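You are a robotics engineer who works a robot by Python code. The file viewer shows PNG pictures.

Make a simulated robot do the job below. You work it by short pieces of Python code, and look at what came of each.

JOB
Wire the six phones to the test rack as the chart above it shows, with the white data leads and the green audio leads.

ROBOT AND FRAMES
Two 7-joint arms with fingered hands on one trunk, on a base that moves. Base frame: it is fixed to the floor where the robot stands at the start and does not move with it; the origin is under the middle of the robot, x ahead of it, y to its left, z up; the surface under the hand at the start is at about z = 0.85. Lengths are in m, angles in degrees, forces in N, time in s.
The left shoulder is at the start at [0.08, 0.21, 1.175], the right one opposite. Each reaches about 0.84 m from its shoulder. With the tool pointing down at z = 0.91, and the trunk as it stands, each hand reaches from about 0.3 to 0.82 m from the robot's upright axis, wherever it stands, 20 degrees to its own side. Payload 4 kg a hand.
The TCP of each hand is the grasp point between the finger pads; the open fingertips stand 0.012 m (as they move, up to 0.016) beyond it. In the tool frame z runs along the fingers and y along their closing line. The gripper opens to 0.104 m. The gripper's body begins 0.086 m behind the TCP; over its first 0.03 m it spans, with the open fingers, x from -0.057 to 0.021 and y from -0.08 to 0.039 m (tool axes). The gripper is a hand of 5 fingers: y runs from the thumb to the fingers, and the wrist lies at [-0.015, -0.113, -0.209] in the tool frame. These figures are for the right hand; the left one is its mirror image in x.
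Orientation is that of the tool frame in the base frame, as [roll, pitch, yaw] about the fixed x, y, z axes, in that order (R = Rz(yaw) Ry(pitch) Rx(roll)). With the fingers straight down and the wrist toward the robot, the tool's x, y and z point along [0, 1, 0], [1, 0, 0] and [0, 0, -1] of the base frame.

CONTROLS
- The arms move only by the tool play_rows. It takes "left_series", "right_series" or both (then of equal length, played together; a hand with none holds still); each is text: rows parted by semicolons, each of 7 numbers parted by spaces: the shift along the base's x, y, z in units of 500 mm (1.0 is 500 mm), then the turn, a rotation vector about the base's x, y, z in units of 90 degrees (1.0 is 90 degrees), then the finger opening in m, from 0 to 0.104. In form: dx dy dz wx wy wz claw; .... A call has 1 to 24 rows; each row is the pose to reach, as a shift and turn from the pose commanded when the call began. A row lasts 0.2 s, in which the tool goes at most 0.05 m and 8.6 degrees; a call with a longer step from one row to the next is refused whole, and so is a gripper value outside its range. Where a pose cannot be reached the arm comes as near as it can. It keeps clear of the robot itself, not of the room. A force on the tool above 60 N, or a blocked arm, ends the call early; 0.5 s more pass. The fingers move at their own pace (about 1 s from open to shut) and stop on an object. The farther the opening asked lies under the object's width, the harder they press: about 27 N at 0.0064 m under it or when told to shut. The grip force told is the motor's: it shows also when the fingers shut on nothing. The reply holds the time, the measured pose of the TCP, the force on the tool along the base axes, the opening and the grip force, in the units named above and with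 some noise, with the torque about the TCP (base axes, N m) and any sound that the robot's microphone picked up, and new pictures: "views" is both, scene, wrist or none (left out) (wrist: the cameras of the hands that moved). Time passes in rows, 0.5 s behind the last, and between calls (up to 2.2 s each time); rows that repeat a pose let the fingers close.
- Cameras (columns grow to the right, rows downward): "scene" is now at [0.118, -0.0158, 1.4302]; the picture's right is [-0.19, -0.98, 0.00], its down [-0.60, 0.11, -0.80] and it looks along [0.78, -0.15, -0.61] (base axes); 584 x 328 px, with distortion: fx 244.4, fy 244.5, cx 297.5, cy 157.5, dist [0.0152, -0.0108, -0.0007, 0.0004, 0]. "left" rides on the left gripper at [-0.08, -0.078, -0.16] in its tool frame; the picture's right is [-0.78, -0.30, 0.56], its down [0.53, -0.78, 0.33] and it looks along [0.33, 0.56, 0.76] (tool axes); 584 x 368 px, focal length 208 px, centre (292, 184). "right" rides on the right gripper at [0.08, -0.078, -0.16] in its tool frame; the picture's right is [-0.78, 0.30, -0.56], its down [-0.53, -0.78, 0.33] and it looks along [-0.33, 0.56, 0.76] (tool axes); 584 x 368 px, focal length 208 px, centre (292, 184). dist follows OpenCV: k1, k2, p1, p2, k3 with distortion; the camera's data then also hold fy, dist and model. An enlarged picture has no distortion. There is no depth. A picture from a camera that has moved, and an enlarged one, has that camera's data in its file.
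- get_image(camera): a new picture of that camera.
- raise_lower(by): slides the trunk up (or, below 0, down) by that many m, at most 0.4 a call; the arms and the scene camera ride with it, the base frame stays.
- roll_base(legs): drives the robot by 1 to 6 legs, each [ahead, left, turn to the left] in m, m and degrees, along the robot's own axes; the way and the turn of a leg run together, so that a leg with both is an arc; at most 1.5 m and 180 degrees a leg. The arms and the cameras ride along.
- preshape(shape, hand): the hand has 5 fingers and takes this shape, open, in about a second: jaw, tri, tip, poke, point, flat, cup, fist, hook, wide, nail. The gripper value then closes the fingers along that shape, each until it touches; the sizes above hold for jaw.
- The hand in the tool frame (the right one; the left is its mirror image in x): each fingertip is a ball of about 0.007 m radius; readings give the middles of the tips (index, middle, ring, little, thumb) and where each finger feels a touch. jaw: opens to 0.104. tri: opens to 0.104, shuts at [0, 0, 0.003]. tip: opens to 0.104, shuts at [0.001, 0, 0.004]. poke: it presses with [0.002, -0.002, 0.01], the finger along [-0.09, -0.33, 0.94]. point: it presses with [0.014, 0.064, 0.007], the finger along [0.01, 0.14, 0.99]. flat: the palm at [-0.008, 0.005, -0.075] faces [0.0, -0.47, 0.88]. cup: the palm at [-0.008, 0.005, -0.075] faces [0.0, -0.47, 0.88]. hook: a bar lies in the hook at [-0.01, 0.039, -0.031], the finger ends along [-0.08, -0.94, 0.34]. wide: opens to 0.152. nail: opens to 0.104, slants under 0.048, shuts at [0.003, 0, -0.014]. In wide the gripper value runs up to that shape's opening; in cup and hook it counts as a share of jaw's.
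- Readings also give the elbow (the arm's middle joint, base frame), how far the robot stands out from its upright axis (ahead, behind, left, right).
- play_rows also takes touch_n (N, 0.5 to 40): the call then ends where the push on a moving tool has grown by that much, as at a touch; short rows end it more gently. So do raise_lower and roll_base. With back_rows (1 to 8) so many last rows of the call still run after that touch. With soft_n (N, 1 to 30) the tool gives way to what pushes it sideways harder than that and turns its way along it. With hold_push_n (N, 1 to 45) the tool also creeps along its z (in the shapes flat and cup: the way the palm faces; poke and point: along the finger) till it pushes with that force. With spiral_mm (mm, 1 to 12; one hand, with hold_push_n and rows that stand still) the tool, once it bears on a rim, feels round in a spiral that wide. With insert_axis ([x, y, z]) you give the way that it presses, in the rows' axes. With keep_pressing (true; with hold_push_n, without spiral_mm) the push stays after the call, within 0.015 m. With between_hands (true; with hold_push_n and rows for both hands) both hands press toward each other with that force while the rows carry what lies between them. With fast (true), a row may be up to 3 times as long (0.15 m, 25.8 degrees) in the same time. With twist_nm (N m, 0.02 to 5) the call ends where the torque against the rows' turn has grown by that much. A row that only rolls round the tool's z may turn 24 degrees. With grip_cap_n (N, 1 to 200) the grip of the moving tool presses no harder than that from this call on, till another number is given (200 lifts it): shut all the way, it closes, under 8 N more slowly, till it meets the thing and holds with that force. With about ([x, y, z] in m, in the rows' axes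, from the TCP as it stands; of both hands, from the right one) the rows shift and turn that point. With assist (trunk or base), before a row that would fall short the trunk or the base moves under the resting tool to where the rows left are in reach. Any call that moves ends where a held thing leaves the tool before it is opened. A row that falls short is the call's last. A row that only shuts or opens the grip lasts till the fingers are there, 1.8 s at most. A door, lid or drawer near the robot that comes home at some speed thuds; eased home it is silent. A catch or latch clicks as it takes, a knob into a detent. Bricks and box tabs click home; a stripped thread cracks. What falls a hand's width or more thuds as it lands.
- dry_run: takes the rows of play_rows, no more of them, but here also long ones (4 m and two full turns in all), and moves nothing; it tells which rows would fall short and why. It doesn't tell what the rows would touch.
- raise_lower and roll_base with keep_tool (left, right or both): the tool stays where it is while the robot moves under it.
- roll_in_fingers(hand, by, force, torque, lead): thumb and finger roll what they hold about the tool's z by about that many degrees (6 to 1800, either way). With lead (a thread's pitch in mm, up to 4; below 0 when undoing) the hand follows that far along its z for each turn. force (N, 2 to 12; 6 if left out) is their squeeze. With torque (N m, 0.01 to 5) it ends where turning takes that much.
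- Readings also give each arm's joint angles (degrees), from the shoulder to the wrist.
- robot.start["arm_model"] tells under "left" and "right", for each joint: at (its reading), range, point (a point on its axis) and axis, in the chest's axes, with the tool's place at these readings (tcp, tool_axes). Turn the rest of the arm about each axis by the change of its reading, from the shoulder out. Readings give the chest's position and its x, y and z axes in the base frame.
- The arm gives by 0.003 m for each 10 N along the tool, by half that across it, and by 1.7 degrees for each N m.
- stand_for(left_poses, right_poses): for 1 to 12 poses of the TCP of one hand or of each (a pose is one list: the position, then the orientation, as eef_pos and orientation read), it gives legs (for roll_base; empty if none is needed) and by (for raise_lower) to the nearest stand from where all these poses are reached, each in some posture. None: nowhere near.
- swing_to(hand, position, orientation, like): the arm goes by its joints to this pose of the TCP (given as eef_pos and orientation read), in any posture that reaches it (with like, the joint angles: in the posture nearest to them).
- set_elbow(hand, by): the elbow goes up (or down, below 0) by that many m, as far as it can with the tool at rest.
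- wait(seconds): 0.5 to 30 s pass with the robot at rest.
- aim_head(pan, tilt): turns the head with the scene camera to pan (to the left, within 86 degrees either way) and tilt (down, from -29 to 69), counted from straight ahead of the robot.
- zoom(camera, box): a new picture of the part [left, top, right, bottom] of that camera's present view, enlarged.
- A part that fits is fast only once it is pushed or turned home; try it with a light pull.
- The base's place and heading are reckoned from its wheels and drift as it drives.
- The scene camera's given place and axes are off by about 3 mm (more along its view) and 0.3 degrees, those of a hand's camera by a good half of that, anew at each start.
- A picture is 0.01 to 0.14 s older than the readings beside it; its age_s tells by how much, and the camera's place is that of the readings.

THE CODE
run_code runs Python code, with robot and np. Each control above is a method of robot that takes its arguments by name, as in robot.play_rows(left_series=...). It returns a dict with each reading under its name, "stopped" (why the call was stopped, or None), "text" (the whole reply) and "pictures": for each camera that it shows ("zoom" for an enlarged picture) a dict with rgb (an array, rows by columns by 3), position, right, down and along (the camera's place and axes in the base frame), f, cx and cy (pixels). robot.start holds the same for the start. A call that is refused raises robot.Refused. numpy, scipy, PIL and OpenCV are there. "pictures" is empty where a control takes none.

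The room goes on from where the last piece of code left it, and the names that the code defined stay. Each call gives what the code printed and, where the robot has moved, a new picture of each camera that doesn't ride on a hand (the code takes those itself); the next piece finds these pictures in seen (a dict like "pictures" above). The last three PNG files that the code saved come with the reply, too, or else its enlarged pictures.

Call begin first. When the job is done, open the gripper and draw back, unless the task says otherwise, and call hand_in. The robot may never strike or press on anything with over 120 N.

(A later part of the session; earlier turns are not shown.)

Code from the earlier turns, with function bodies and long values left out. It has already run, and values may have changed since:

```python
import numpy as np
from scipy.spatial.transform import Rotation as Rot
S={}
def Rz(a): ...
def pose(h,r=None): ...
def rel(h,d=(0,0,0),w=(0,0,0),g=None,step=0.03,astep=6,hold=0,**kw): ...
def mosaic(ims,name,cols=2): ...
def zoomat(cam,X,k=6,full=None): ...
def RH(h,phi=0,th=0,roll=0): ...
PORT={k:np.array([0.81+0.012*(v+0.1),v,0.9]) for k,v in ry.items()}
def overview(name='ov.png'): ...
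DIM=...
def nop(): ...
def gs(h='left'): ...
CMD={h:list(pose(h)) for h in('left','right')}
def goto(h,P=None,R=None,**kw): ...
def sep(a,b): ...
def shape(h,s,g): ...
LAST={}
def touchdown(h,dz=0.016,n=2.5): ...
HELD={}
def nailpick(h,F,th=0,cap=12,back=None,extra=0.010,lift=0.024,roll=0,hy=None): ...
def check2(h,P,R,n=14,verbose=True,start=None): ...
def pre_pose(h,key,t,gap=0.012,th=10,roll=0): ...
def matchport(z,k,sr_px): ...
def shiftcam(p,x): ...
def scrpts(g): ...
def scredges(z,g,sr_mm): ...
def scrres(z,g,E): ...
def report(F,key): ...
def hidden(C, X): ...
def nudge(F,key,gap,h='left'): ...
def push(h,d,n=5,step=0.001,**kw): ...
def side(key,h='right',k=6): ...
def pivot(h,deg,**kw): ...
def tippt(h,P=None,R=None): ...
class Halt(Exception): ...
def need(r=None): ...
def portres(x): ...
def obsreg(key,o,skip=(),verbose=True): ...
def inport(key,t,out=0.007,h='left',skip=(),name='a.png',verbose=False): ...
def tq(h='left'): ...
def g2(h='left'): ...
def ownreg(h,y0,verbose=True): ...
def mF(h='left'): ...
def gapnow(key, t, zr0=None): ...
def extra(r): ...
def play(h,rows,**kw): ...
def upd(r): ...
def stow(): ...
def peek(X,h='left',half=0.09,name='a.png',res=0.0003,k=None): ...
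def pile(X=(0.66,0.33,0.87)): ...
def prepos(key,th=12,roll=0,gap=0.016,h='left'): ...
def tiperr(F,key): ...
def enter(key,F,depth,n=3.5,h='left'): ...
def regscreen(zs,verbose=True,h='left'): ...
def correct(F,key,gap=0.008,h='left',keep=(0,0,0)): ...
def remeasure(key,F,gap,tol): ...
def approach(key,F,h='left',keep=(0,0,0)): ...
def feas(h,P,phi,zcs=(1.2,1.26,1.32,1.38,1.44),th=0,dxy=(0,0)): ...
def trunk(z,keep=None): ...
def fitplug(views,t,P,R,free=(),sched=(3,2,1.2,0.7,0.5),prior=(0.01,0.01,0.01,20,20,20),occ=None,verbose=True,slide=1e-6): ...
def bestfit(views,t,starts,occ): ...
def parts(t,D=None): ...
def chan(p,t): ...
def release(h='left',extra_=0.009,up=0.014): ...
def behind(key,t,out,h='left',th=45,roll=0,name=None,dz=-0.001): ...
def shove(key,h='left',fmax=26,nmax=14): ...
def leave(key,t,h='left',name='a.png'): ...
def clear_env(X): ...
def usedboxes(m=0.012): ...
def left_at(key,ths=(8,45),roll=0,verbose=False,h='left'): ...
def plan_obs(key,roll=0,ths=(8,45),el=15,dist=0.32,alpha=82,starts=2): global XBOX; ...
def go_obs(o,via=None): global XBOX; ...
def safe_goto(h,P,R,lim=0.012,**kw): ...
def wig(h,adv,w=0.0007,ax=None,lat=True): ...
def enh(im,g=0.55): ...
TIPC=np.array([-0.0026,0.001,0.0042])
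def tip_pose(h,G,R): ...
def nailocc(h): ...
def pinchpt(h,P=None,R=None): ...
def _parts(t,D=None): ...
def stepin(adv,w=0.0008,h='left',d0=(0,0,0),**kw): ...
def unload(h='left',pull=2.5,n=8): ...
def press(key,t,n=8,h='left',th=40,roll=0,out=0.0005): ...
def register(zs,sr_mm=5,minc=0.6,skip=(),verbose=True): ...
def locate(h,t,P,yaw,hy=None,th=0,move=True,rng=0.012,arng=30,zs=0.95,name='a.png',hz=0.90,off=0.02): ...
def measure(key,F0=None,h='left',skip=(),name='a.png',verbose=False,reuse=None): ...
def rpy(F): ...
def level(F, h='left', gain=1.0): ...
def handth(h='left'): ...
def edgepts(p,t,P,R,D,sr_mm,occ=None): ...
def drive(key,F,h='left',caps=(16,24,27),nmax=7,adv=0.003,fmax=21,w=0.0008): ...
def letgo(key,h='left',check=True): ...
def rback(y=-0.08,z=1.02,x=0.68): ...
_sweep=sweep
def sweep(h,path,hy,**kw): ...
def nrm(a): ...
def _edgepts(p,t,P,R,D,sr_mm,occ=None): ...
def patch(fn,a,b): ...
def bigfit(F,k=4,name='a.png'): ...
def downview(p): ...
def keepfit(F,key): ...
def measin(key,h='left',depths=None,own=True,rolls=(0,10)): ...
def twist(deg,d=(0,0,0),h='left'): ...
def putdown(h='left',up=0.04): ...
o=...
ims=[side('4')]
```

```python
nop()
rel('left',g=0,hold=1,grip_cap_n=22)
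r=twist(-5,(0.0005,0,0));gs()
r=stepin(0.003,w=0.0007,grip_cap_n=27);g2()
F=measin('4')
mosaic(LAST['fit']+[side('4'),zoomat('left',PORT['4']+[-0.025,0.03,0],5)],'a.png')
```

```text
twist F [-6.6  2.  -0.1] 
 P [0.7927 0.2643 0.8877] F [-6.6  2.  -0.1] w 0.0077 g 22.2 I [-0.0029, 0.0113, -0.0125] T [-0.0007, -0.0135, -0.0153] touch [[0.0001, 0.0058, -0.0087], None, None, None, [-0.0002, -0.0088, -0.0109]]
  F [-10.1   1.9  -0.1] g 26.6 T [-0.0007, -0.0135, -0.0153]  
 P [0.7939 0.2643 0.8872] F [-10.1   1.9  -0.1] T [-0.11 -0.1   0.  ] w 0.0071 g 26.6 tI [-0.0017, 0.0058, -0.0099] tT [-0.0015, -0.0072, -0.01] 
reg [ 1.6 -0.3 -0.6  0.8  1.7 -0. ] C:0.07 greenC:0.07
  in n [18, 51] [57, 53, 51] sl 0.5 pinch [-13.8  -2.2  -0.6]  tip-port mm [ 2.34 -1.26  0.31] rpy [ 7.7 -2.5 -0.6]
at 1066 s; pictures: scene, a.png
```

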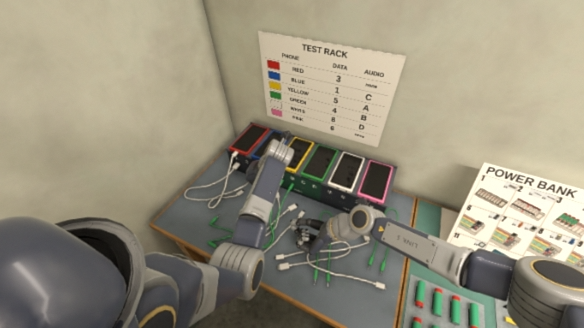

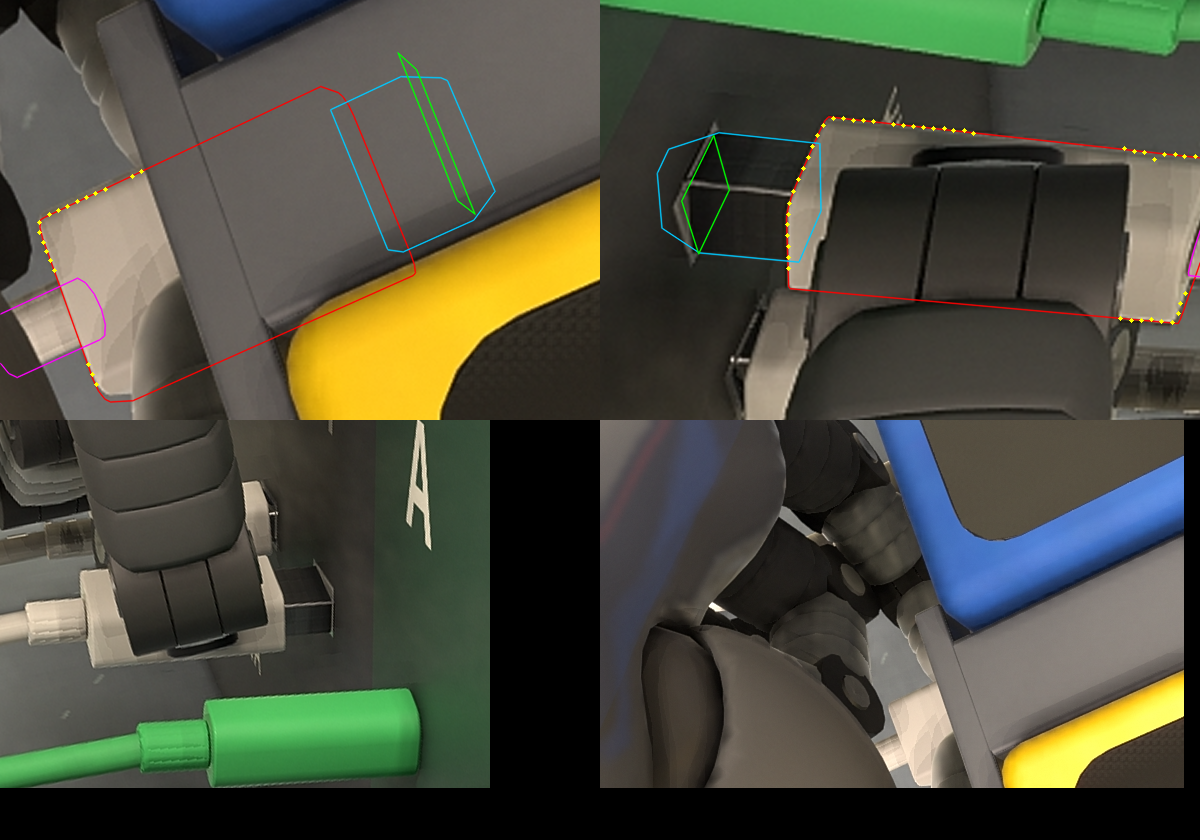

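```python
nop()
r=stepin(-0.003,w=0.0008,d0=(0,0.001,0));r=stepin(0.0,w=0.001,d0=(0,0.0015,0));g2()
F=measin('4');ims=list(LAST['fit'])
r=stepin(0.003,w=0.001);g2()
F=measin('4')
mosaic(ims+LAST['fit'],'a.png')
```

```text
F [-5.6 -0.1 -0.4] g 27.2 T [-0.0007, -0.0135, -0.0153]  
  F [-5.4 -1.8  0.1] g 26.7 T [-0.0007, -0.0135, -0.0153]  
 P [0.7933 0.2645 0.8865] F [-5.4 -1.8  0.1] T [-0.03 -0.07 -0.02] w 0.0066 g 26.7 tI [-0.0014, 0.0059, -0.0097] tT [-0.0032, -0.0092, -0.01] 
reg [ 2.6  0.   0.4  1.1  1.  -0.5] C:0.06 greenC:0.06
  in n [22, 55] [64, 63, 50] sl 0.8 pinch [-13.5  -1.3  -0.9]  tip-port mm [ 2.   -1.19  0.48] rpy [ 9.4 -1.8 -0.4]
  F [-10.7  -0.8   0. ] g 26.8 T [-0.0007, -0.0135, -0.0153]  
 P [0.7935 0.2644 0.8863] F [-10.7  -0.8   0. ] T [-0.05 -0.1  -0.04] w 0.0067 g 26.8 tI [-0.0021, 0.0058, -0.0107] tT [-0.0035, -0.0087, -0.0097] 
reg [ 2.6 -0.   0.4  1.1  1.  -0.5] C:0.06 greenC:0.07
  in n [23, 44] [53, 53, 40] sl 0.7 pinch [-13.   -3.   -1.9]  tip-port mm [ 2.14 -1.72  0.7 ] rpy [ 9.1 -2.5 -1.5]
at 1070 s; pictures: scene, a.png
```

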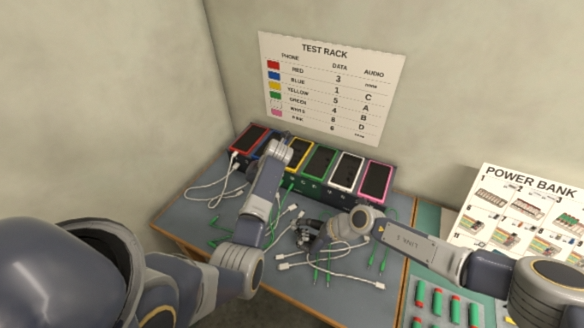

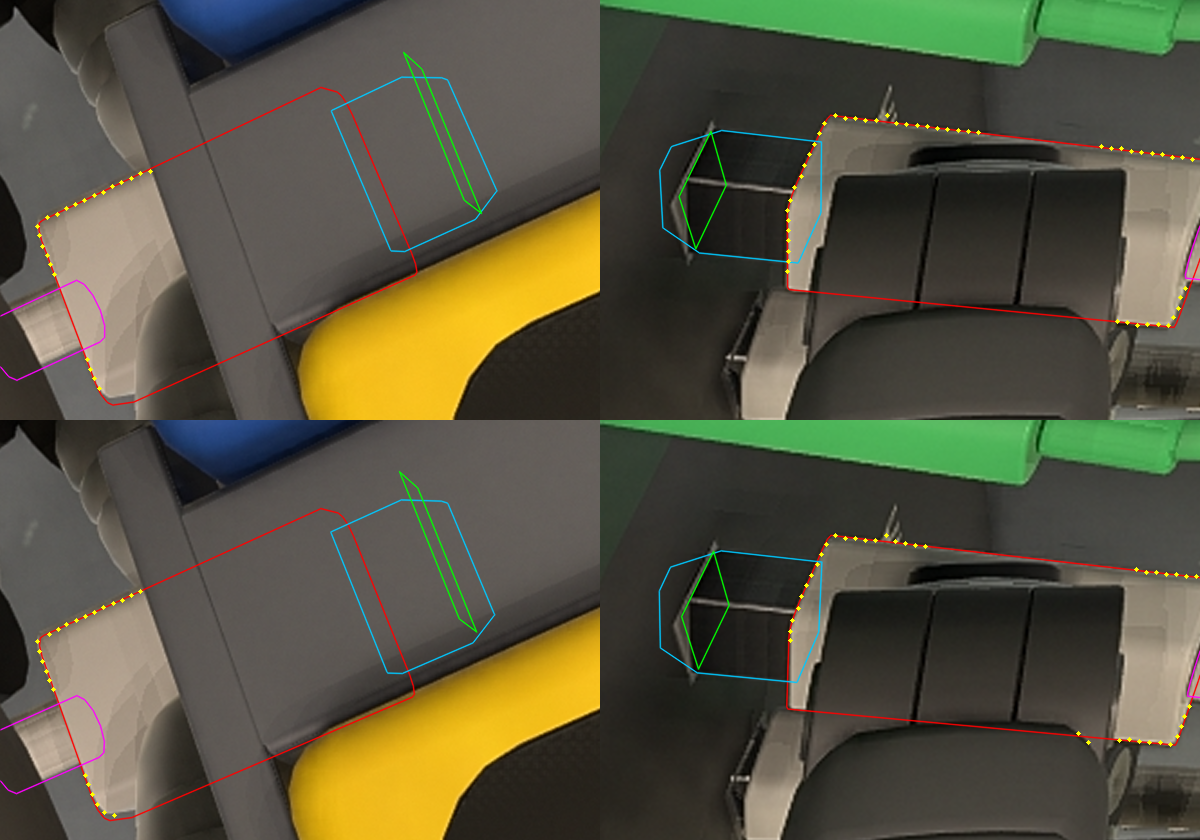

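```python
nop()
try:
    r=stepin(-0.005,w=0.0,d0=(0,-0.001,0),grip_cap_n=12);r=stepin(-0.004,w=0.0,grip_cap_n=8);gs()
    CMD['left']=list(pose('left'))
    goto('left',CMD['left'][0]+[-0.04,-0.002,0.004],RH('left',0,8,-3),step=0.01);need();gs()
    ims=[side('4'),side('3')]
    safe_goto('left',[0.675,0.275,0.875],RH('left',-10,0,-8),step=0.015,lim=-0.01);gs()
    putdown(up=0.06)
    ims.append(peek([0.69,0.26],half=0.07,name=None))
except Halt as e: print('HALT',e)
mosaic(ims,'a.png')
```

```text
F [-2.7  0.3 -0.4] g 12.5 T [-0.0028, -0.0131, -0.0147]  
  F [-0.   0.  -0.4] g 8.3 T [-0.0023, -0.0139, -0.0141]  
 P [0.7891 0.2646 0.8885] F [-0.   0.  -0.4] w 0.0078 g 8.3 I [-0.0037, 0.0099, -0.014] T [-0.0023, -0.0139, -0.0141] touch [[-0.0019, 0.0056, -0.0101], None, None, None, [-0.0044, -0.0096, -0.0104]]
 P [0.7486 0.2628 0.8917] F [ 0.3  0.5 -0.4] w 0.0077 g 8.0 I [-0.0037, 0.0099, -0.014] T [-0.0023, -0.0139, -0.0141] touch [[-0.0007, 0.0044, -0.0097], None, None, None, [-0.004, -0.0101, -0.009]]
 P [0.6764 0.2755 0.8749] F [ 0.4 -0.2  0.1] w 0.0069 g 8.1 I [-0.0045, 0.0101, -0.0124] T [-0.0018, -0.0145, -0.014] touch [[-0.0019, 0.0052, -0.0105], None, None, None, [-0.0057, -0.0098, -0.0076]]
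down z 0.8475
at 1082 s; pictures: scene, a.png
```

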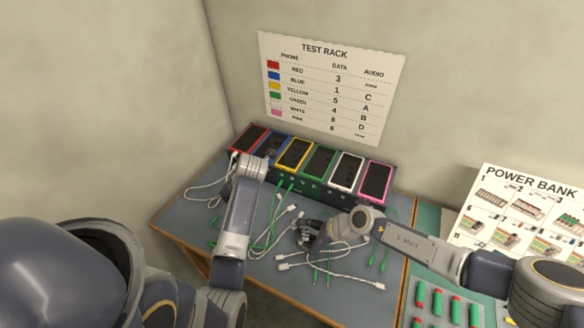

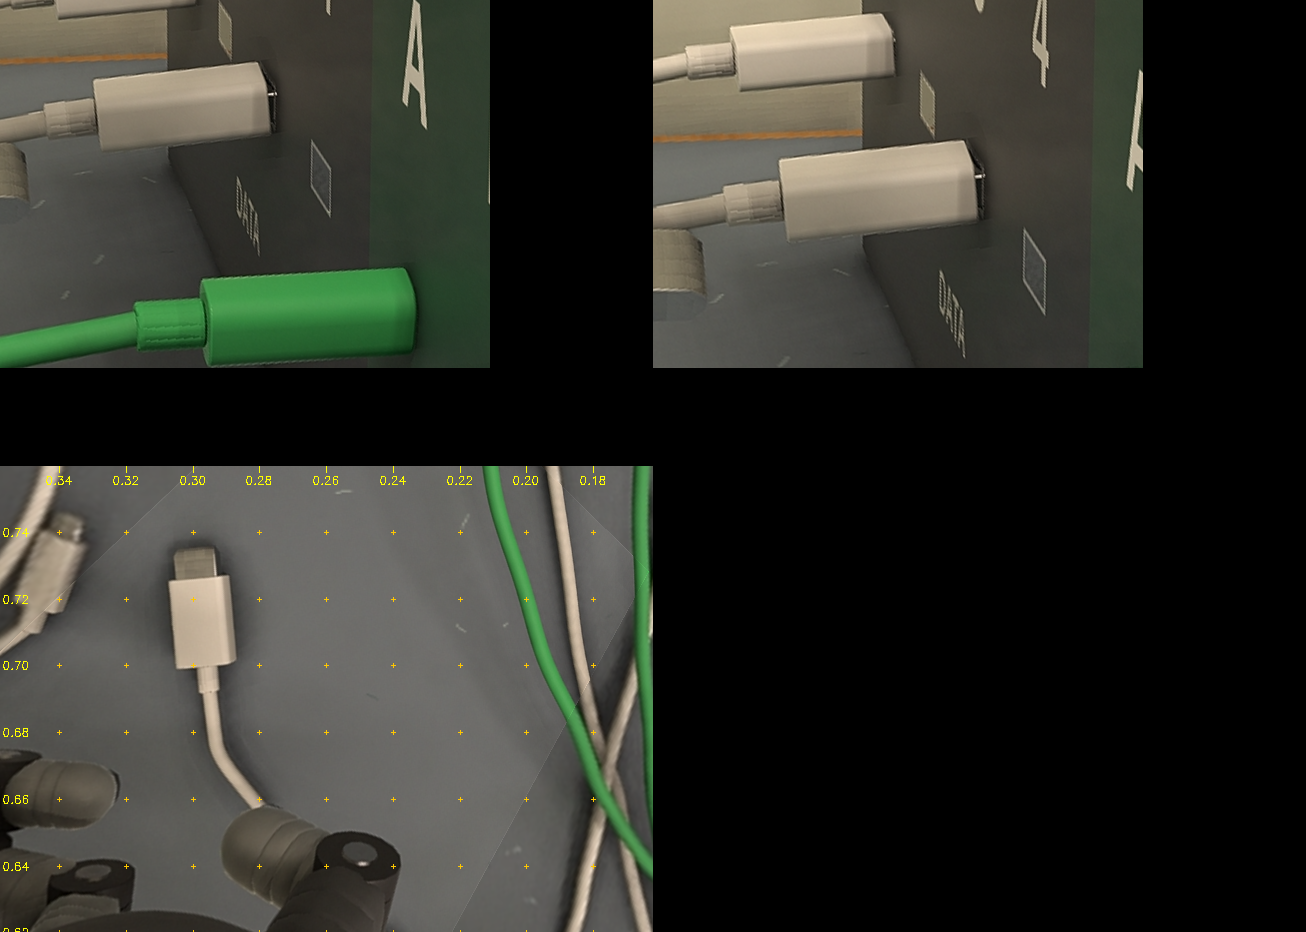

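```python
nop()
rback(-0.12,1.03);stow();zs=overview()
```

```text
at 1090 s; pictures: scene, ov.png
```

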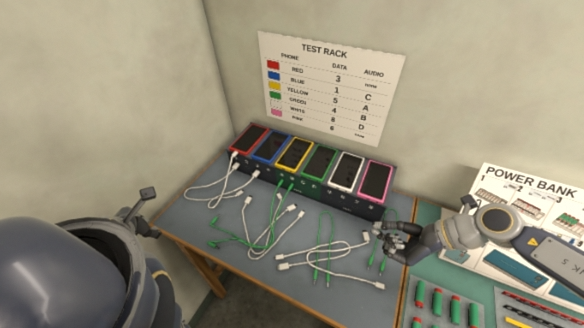

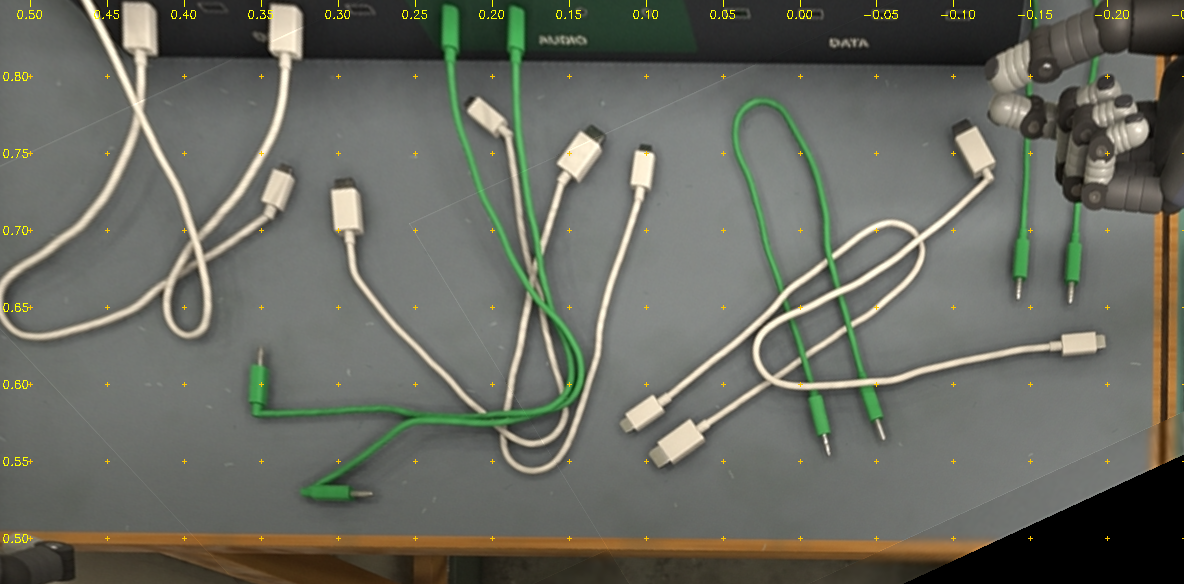

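```python
nop()
def tippick(h,F,th=25,roll=4,back=0.018,cap=9,pushn=5,hy=None,extra=0.008,lift=0.02):
    t=F['t'];D=DIM[t];hy=F['yaw'] if hy is None else hy
    shape(h,'tip',D['w']+extra)
    R=RH(h,hy,th,roll);G=F['P']-Rz(F['yaw'])[:,0]*back;G[2]=0.872
    goto(h,tip_pose(h,G+[0,0,0.012],R),R,step=0.015);goto(h,tip_pose(h,G-[0,0,0.006],R),R,step=0.012)
    z=touchdown(h);gs(h);print('ball z',[(pose(h)[0]+pose(h)[1]@np.array(S[h+'_fingertips'][i]))[2].round(4) for i in(0,4)])
    if z+(R@TIPC)[2]>0.8615: print('too high');rel(h,(0,0,0.03));return False
    for i in range(4):
        f=mF(h)[2]
        if f>pushn-0.7: break
        rel(h,(0,0,-min(0.0015,(pushn-f)*0.0004)),hold=2)
    gs(h);rel(h,g=0,hold=3,grip_cap_n=5);gs(h);print('ball z',[(pose(h)[0]+pose(h)[1]@np.array(S[h+'_fingertips'][i]))[2].round(4) for i in(0,4)])
    LAST['pk']=[zoomat(h,pinchpt(h),6)['rgb']]
    rel(h,(0,0,lift),step=0.006,hold=1);gs(h)
    LAST['pk'].append(zoomat(h,pinchpt(h),6)['rgb'])
    if S['stopped'] or not any(S.get(h+'_touch') or []): print('NOT HELD');return False
    if cap>5: rel(h,g=0,hold=2,grip_cap_n=cap);gs(h)
    HELD[h]=dict(t=t,back=back);return True
try:
    safe_goto('left',[0.62,0.30,0.99],RH('left',-5,15))
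    rel('left',g=0.024,grip_cap_n=5);shape('left','tip',0.024)
    F=locate('left','A',[0.726,0.296],3,th=20,hz=0.905,off=0.015,zs=0.96);ims=list(LAST['loc'])
    ok=tippick('left',F);ims+=LAST['pk']
except Halt as e: print('HALT',e)
mosaic(ims,'a.png')
```

```text
loc [0.7254 0.2982 0.8538] 5.2 [81, 81, 43, 34, 81] [-1.3  0.5  5.2]
 P [0.7038 0.2951 0.8646] F [0.7 0.4 0.8] w 0.0238 g 0.1 I [-0.0008, 0.0189, 0.0033] T [0.0001, -0.0193, 0.0031] touch [None, None, None, None, [0.0054, -0.0215, 0.0114]]
ball z [np.float64(0.8633), np.float64(0.8604)]
too high
at 1102 s; pictures: scene, a.png
```

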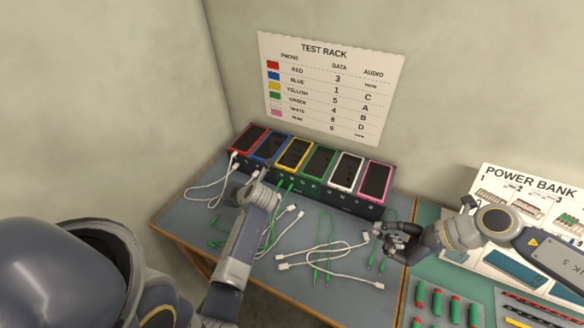

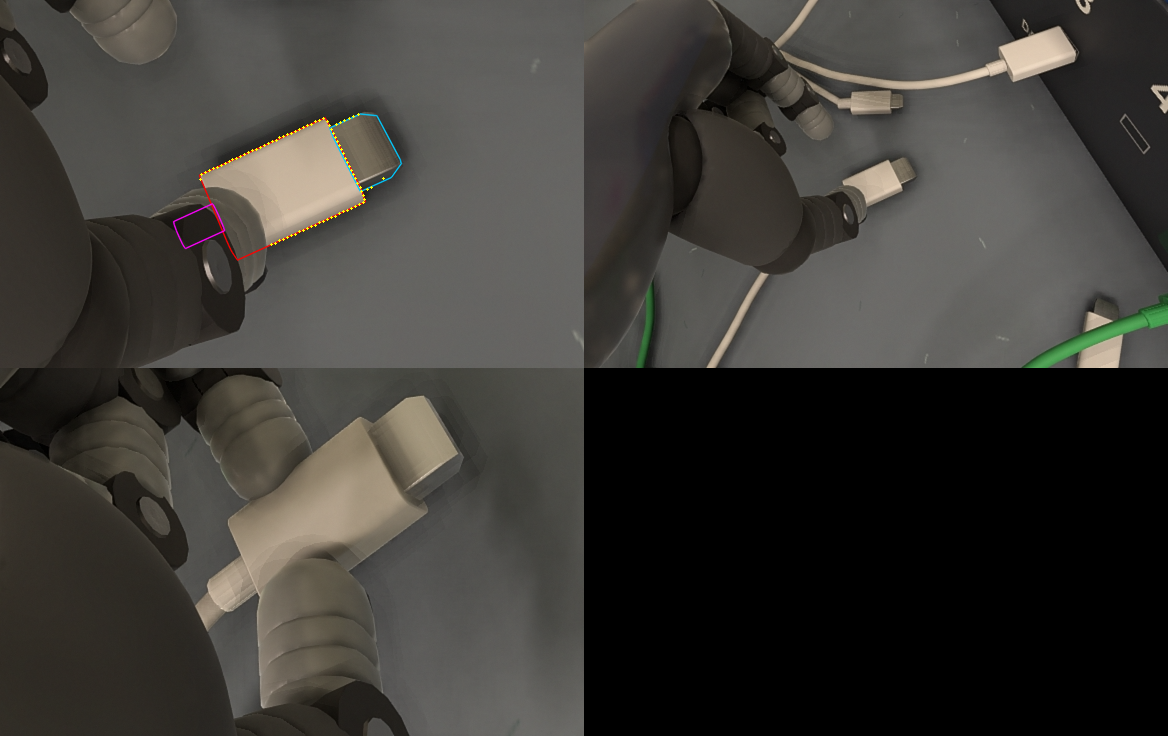

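```python
nop()
try:
    rel('left',(-0.004,-0.003,0.01),g=0.002,grip_cap_n=4)
    _sweep('left',[(0.706,0.3225),(0.704,0.30),(0.700,0.280)],0)
    shape('left','nail',0.026)
    F=locate('left','A',[0.72,0.26],0,hz=0.91,off=0.015,zs=0.93,rng=0.02)
except Halt as e: print('HALT',e)
```

```text
touch z 0.8621
 P [0.6998 0.2807 0.8614] F [0.4 0.4 0.3] w 0.0001 g 3.7 I [-0.0018, 0.004, 0.0037] T [0.0, -0.0068, 0.0025] touch [None, None, None, None, None]
loc [0.7438 0.2623 0.8537] -11.2 [86, 61, 51, 47, 85] [ -0.4  -0.5 -11.2]
at 1116 s; pictures: scene, a.png
```

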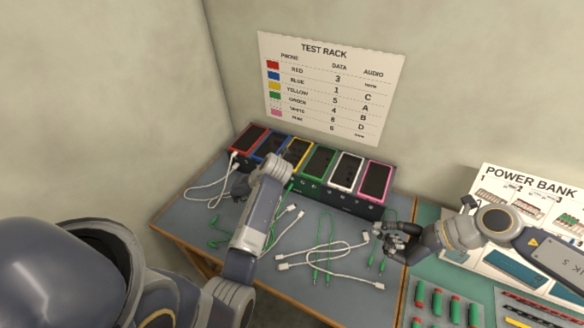

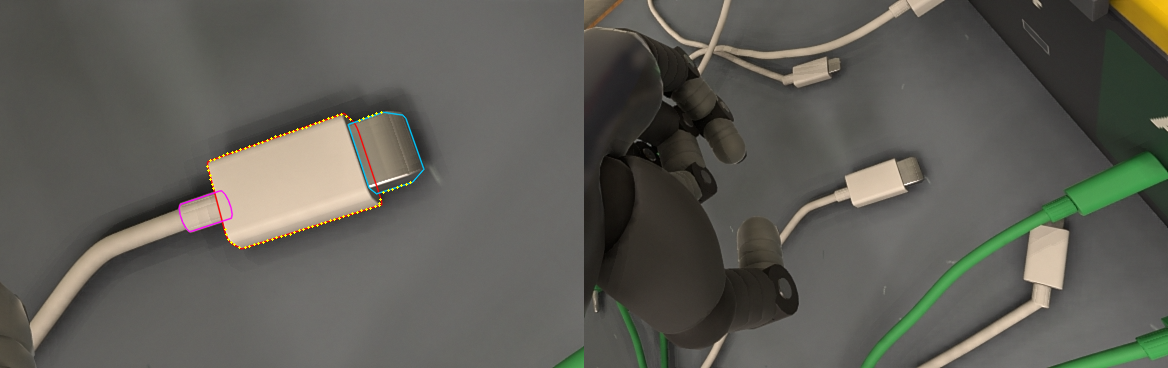

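```python
nop()
try:
    go_obs(o)
    W,q=check2('left',[0.724,0.266,0.845],RH('left',-8,0,2.5))
    if W[3]<0.01: raise Halt('close')
    ok=nailpick('left',F,cap=7,back=0.0215,roll=2.5,hy=-9);ims=list(LAST['pk'])
    if ok:
        P,R=pre_pose('left','4','A',0.016,11,0)
        goto('left',P+[-0.012,0,0.002],R,step=0.012);goto('left',P,R,step=0.012,hold=1);gs()
        F=measure('4',name=None);ims=LAST['fit']+ims
except Halt as e: print('HALT',e)
mosaic(ims,'a.png')
```

```text
check2 left err 0.0000 marg 23 env -0.012 other 0.050 q [-21.  28.  47.  65. -57. -69.  71.]
 P [0.7204 0.2688 0.8453] F [-0.5 -0.6  0.5] w 0.0254 g 0.0 I [-0.0012, 0.02, -0.0139] T [-0.002, -0.0207, -0.0148] touch [None, None, None, None, None]
 P [0.7198 0.2677 0.842 ] F [-0.3 -0.7  3. ] w 0.0118 g 4.5 I [-0.0029, 0.012, -0.0148] T [-0.0032, -0.015, -0.0161] touch [[-0.0038, 0.0063, -0.0129], None, None, None, [-0.003, -0.01, -0.0136]]
 P [0.7189 0.2674 0.866 ] F [-0.6  0.4  0. ] w 0.0106 g 5.3 I [-0.0026, 0.0122, -0.0131] T [-0.0022, -0.0143, -0.0155] touch [[-0.0027, 0.0068, -0.0138], None, None, None, [-0.0034, -0.0085, -0.0129]]
 P [0.719  0.2676 0.8661] F [ 0.1 -0.1 -0.2] w 0.0105 g 7.0 I [-0.0037, 0.0124, -0.014] T [-0.0022, -0.0143, -0.0155] touch [[-0.0016, 0.0067, -0.0113], None, None, None, [-0.0028, -0.0094, -0.0129]]
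 P [0.7653 0.2667 0.887 ] F [ 0.   0.5 -0.5] w 0.0105 g 7.2 I [-0.0037, 0.0124, -0.014] T [-0.0022, -0.0143, -0.0155] touch [[-0.0017, 0.0076, -0.0123], None, None, None, [-0.0025, -0.0093, -0.0126]]
reg [ 0.2 -0.3  0.1  0.3  0.7  0.2] C:0.02 greenC:0.02
  fit re 0 n [56, 45] [84, 83, 81] in 0.95 sl 1.6 pinch [-23.8  -0.7  -3. ]  tip-port mm [-17.34  -0.58   6.1 ] rpy [-1.4 -8.3  0.3]
at 1129 s; pictures: scene, a.png
```

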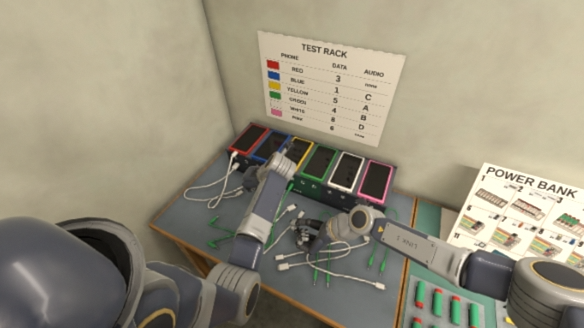

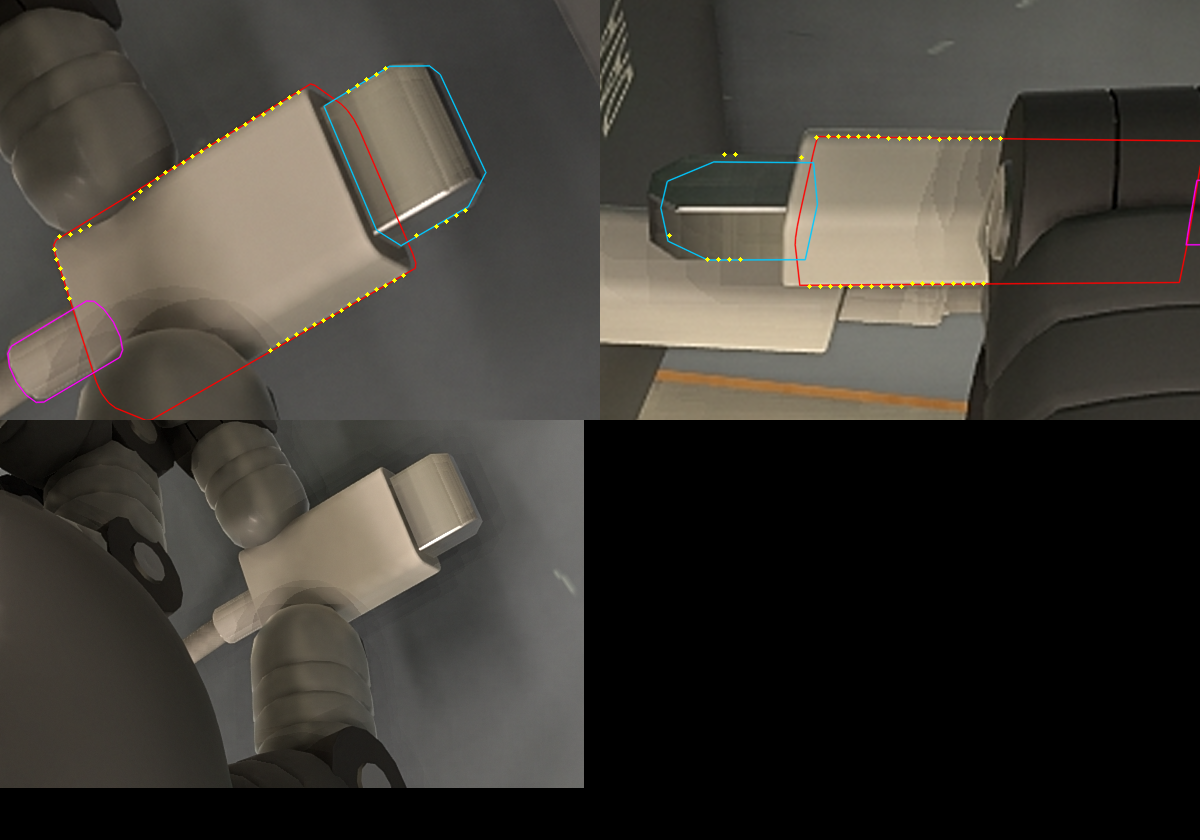

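```python
nop()
patch('measure',"[(zl['position']+Rc@F0['cP']+ax*d,Rc@F0['cR']) for d in(0,-0.002,0.002)]","[(zl['position']+Rc@F0['cP']+ax*d+EX*e,Rc@F0['cR']) for d,e in((0,0),(-0.002,0),(0.002,0),(0,0.0015),(0,-0.0015))]")
try:
    F=measure('4',F,name=None)
    correct(F,'4',0.004,keep=(0,-5,0));need();F=remeasure('4',F,0.004,0.003)
    e=tiperr(F,'4')
    if np.abs(e[1:]).max()>0.0008: nudge(F,'4',0.0025);need();F=remeasure('4',F,0.0025,0.002)
    gs();print(Rot.from_matrix(CMD['left'][1]@RH('left',0,0).T).as_euler('xyz',degrees=True))
except Halt as e: print('HALT',e)
mosaic(LAST['fit'],'a.png')
```

```text
reg [ 0.2 -0.3  0.1  0.3  0.7  0.2] C:0.02 greenC:0.02
  fit re 0 n [53, 69] [108, 108, 107] in 0.98 sl 0.6 pinch [-24.7  -0.8  -2.9]  tip-port mm [-16.46  -0.85   6.38] rpy [-1.3 -8.7 -0.4]
reg [ 0.2 -0.3  0.1  0.3  0.8  0.2] C:0.03 greenC:0.03
  fit re 1 n [55, 83] [116, 116, 116] in 0.96 sl 0.6 pinch [-23.4  -2.4  -2.4]  tip-port mm [-3.94  0.34 -0.11] rpy [ 3.6 -4.8 -0.2]
 P [0.7768 0.2669 0.8835] F [-0.8 -0.1  0.3] w 0.0105 g 7.5 I [-0.0037, 0.0124, -0.014] T [-0.0022, -0.0143, -0.0155] touch [[-0.0022, 0.0077, -0.0122], None, None, None, [-0.0032, -0.0089, -0.0123]]
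[ 1.3011 -7.2672 -0.2774]
at 1130 s; pictures: scene, a.png
```

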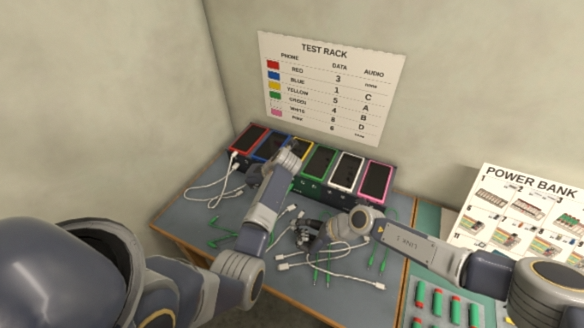

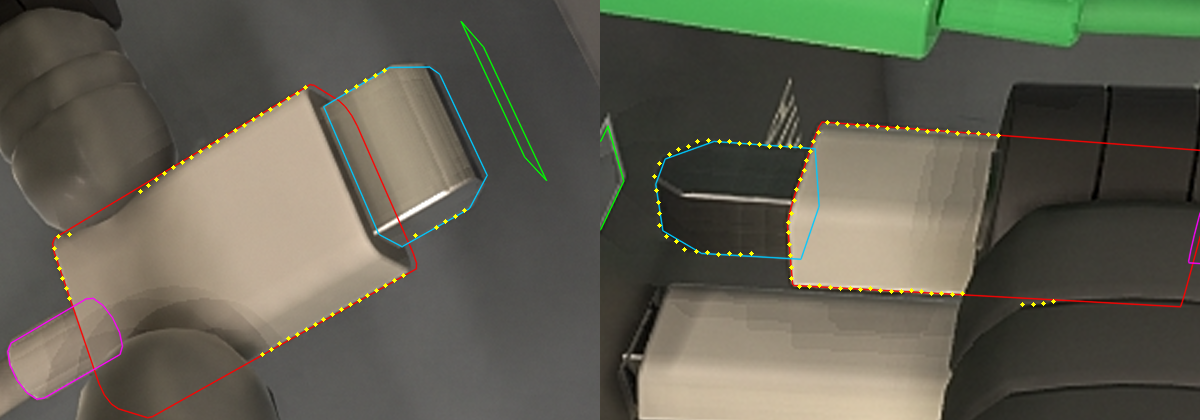

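```python
nop()
twist(-2.5)
r=enter('4',F,0.006,n=3.5);g2()
rel('left',(0.0012,0,0.0018));pivot('left',6);g2()
r=stepin(0.002,w=0.0007,grip_cap_n=11)
F=measin('4',rolls=(0,6));gs()
mosaic(LAST['fit']+[side('4'),zoomat('left',PORT['4']+[-0.025,0.03,0],5)],'a.png')
```

```text
twist F [ 0.1  0.3 -0.1] 
push stopped in row 10 (left hand): the force on the tool changed [] P [0.7839 0.2666 0.8833] F [-2.   0.1  0.6] w 0.0105 g 6.9 I [-0.0037, 0.0124, -0.014] T [-0.002, -0.0135, -0.0144] touch [[-0.0015, 0.0071, -0.012], None, None, None, [-0.0019, -0.0088, -0.012]]
 P [0.7839 0.2666 0.8833] F [-2.   0.1  0.6] T [-0.02  0.   -0.02] w 0.0105 g 6.9 tI [-0.0015, 0.0071, -0.012] tT [-0.0019, -0.0088, -0.012] 
 P [0.7856 0.2652 0.8864] F [-3.4  0.6  0.3] T [-0.01 -0.03  0.01] w 0.0105 g 6.8 tI [-0.0019, 0.0076, -0.0121] tT [-0.0008, -0.0088, -0.0111] 
  F [-4.5  1.4 -0.1] g 10.8 T [-0.0022, -0.0145, -0.0153]  
reg [ 0.1 -0.4  0.1  0.2  0.8  0.2] C:0.03 greenC:0.02
  in n [23, 43] [57, 55, 49] sl 0.4 pinch [-19.9  -1.4  -0.2]  tip-port mm [ 2.96 -0.48  0.29] rpy [ 4.3 -4.2 -3.2]
 P [0.7875 0.2672 0.886 ] F [-4.5  1.4 -0.1] w 0.0094 g 10.8 I [-0.0032, 0.0123, -0.0132] T [-0.0022, -0.0145, -0.0153] touch [[-0.0034, 0.0069, -0.0118], None, None, None, [-0.0001, -0.0082, -0.0116]]
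at 1136 s; pictures: scene, a.png
```

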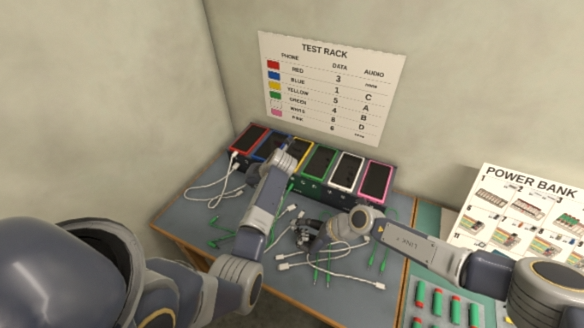

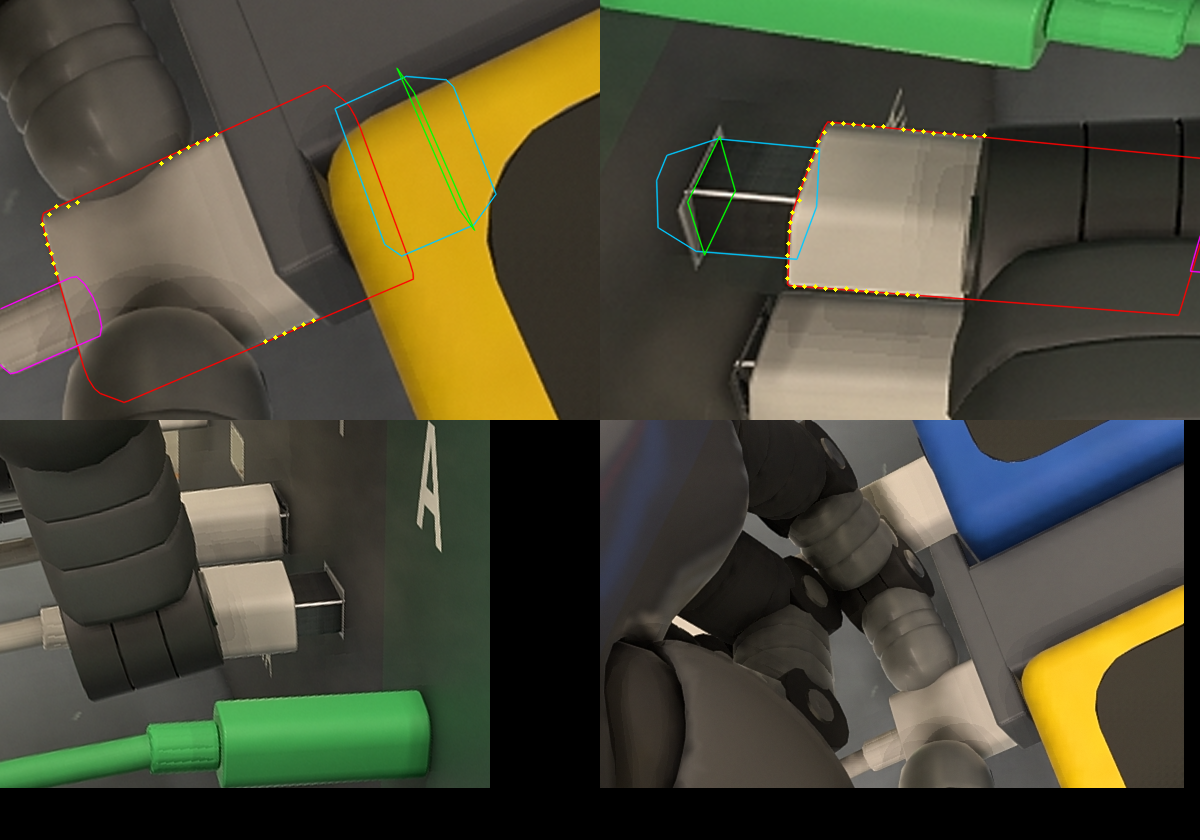

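```python
nop()
twist(-2,(0,-0.001,0.0014))
ims=[]
for i in range(3):
    r=stepin(0.003,w=0.0008,grip_cap_n=[18,25,27][i]);ims.append(side('4'))
    if r.get('heard'): break
F=measin('4',rolls=(3,));gs()
mosaic(LAST['fit']+ims[-2:],'a.png')
```

```text
twist F [-4.8  2.1 -0.3] 
  F [-7.9  2.1  0.3] g 17.4 T [-0.0014, -0.0131, -0.0163]  
  F [-11.6   2.1  -0.4] g 24.7 T [-0.0014, -0.0131, -0.0163]  
  F [-16.6   1.4  -0.2] g 27.1 T [-0.0014, -0.0131, -0.0163]  
registration failed 1
  in n [17, 29] [33, 29, 26] sl -2.8 pinch [-17.4  -1.2  -4.5]  tip-port mm [ 7.43 -0.09  0.7 ] rpy [ 4.  -1.7 -0.2]
 P [0.7909 0.2664 0.8846] F [-16.6   1.4  -0.2] w 0.008 g 27.1 I [-0.0025, 0.0103, -0.0128] T [-0.0014, -0.0131, -0.0163] touch [[-0.0027, 0.0063, -0.0111], None, None, None, [-0.0017, -0.0073, -0.0097]]
at 1142 s; pictures: scene, a.png
```

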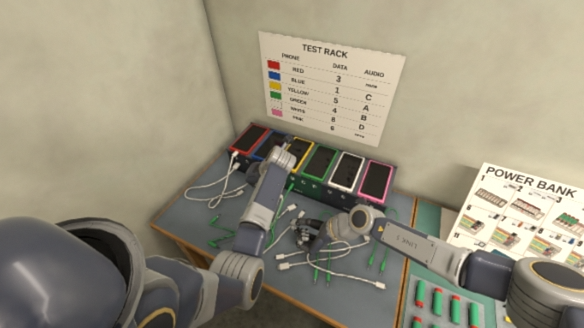

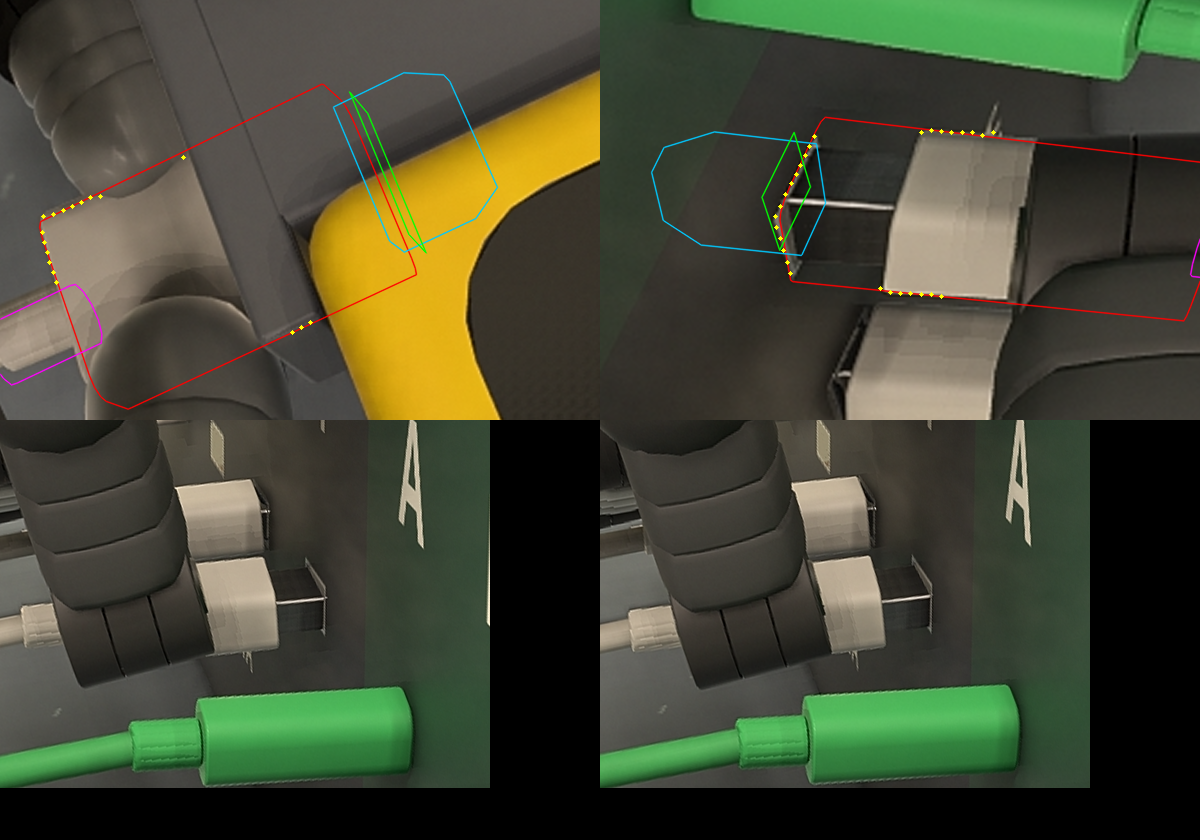

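```python
nop()
def tq_(h='left'): return tq(h).round(2)
r=stepin(-0.006,w=0.0,grip_cap_n=16);print(tq_())
for i in range(3):
    if -mF()[0]<2.8: break
    r=stepin(-0.0015,w=0.0005)
r=stepin(0.0,w=0.0008,d0=(0,0.002,0));ims=[side('4')]
r=stepin(0.0025,w=0.0008,d0=(0,0.0005,0));ims.append(side('4'))
r=stepin(0.003,w=0.0008,grip_cap_n=25);ims.append(side('4'));g2()
mosaic(ims,'a.png')
```

```text
F [-7.1  2.8  0. ] g 16.1 T [-0.0041, -0.0144, -0.015]  
[-0.06 -0.05  0.03]
  F [-4.5  1.1  1. ] g 16.2 T [-0.0041, -0.0144, -0.015]  
  F [-2.5  1.3  0.9] g 16.0 T [-0.0041, -0.0144, -0.015]  
  F [-2.2 -0.1  0.1] g 15.9 T [-0.0041, -0.0136, -0.0138]  
  F [-5.6 -1.1 -0.1] g 15.8 T [-0.0029, -0.0132, -0.015]  
  F [-8.6 -0.3  0. ] g 24.8 T [-0.0006, -0.0141, -0.0147]  
 P [0.7897 0.2671 0.8867] F [-8.6 -0.3  0. ] T [-0.04 -0.13  0.  ] w 0.0073 g 24.8 tI [-0.0018, 0.006, -0.0108] tT [-0.0038, -0.0089, -0.0089]
at 1151 s; pictures: scene, a.png
```

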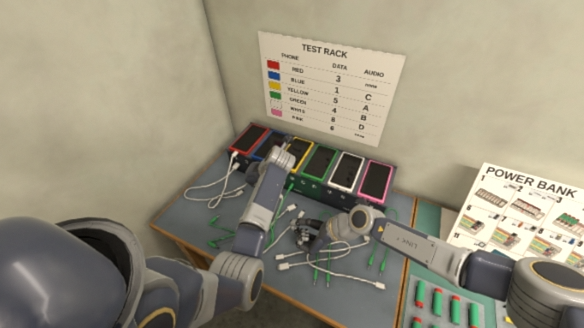

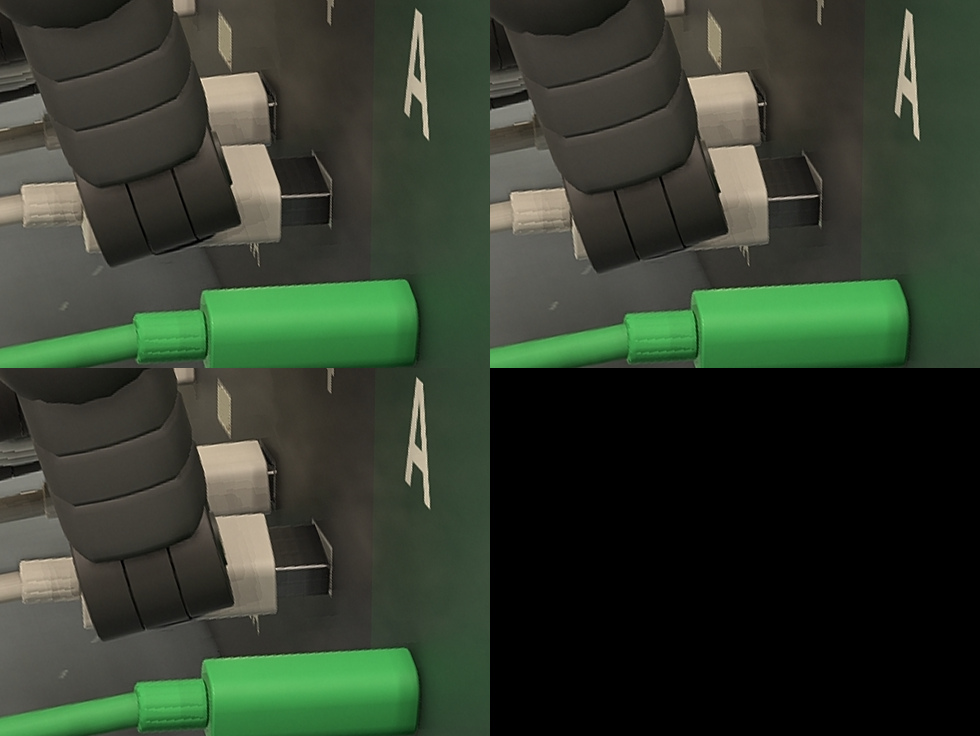

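```python
nop()
try:
    r=stepin(-0.005,w=0.0,d0=(0,-0.001,0),grip_cap_n=12);r=stepin(-0.004,w=0.0,grip_cap_n=8)
    CMD['left']=list(pose('left'))
    goto('left',CMD['left'][0]+[-0.03,-0.003,0.0],RH('left',0,6,-4),step=0.01);need();gs()
    safe_goto('left',[0.718,0.262,0.865],RH('left',-6,0,-7),step=0.015,lim=-0.015);gs()
    putdown(up=0.055)
    rel('left',(-0.012,0,0.005),g=0.026)
    F=locate('left','A',[0.742,0.26],-6,move=False,rng=0.02)
except Halt as e: print('HALT',e)
```

```text
F [-1.7  1.2 -0.7] g 12.2 T [-0.002, -0.0137, -0.0146]  
  F [-0.  -0.1  0. ] g 8.0 T [-0.0037, -0.014, -0.013]  
 P [0.755  0.262  0.8869] F [ 0.  -0.1 -0.1] w 0.0071 g 7.6 I [-0.0029, 0.0095, -0.0133] T [-0.0037, -0.014, -0.013] touch [[-0.0014, 0.0063, -0.0111], None, None, None, [-0.0015, -0.0092, -0.0086]]
 P [0.7172 0.261  0.8654] F [-0.1 -0.1 -0.2] w 0.0071 g 7.6 I [-0.0029, 0.0095, -0.0133] T [-0.0037, -0.014, -0.013] touch [[-0.0014, 0.0057, -0.011], None, None, None, [-0.0024, -0.0086, -0.0077]]
down z 0.8475
loc [0.7538 0.2608 0.8538] -16.7 [81, 81, 60, 51, 81] [ -3.    2.8 -16.7]
at 1163 s; pictures: scene, a.png
```

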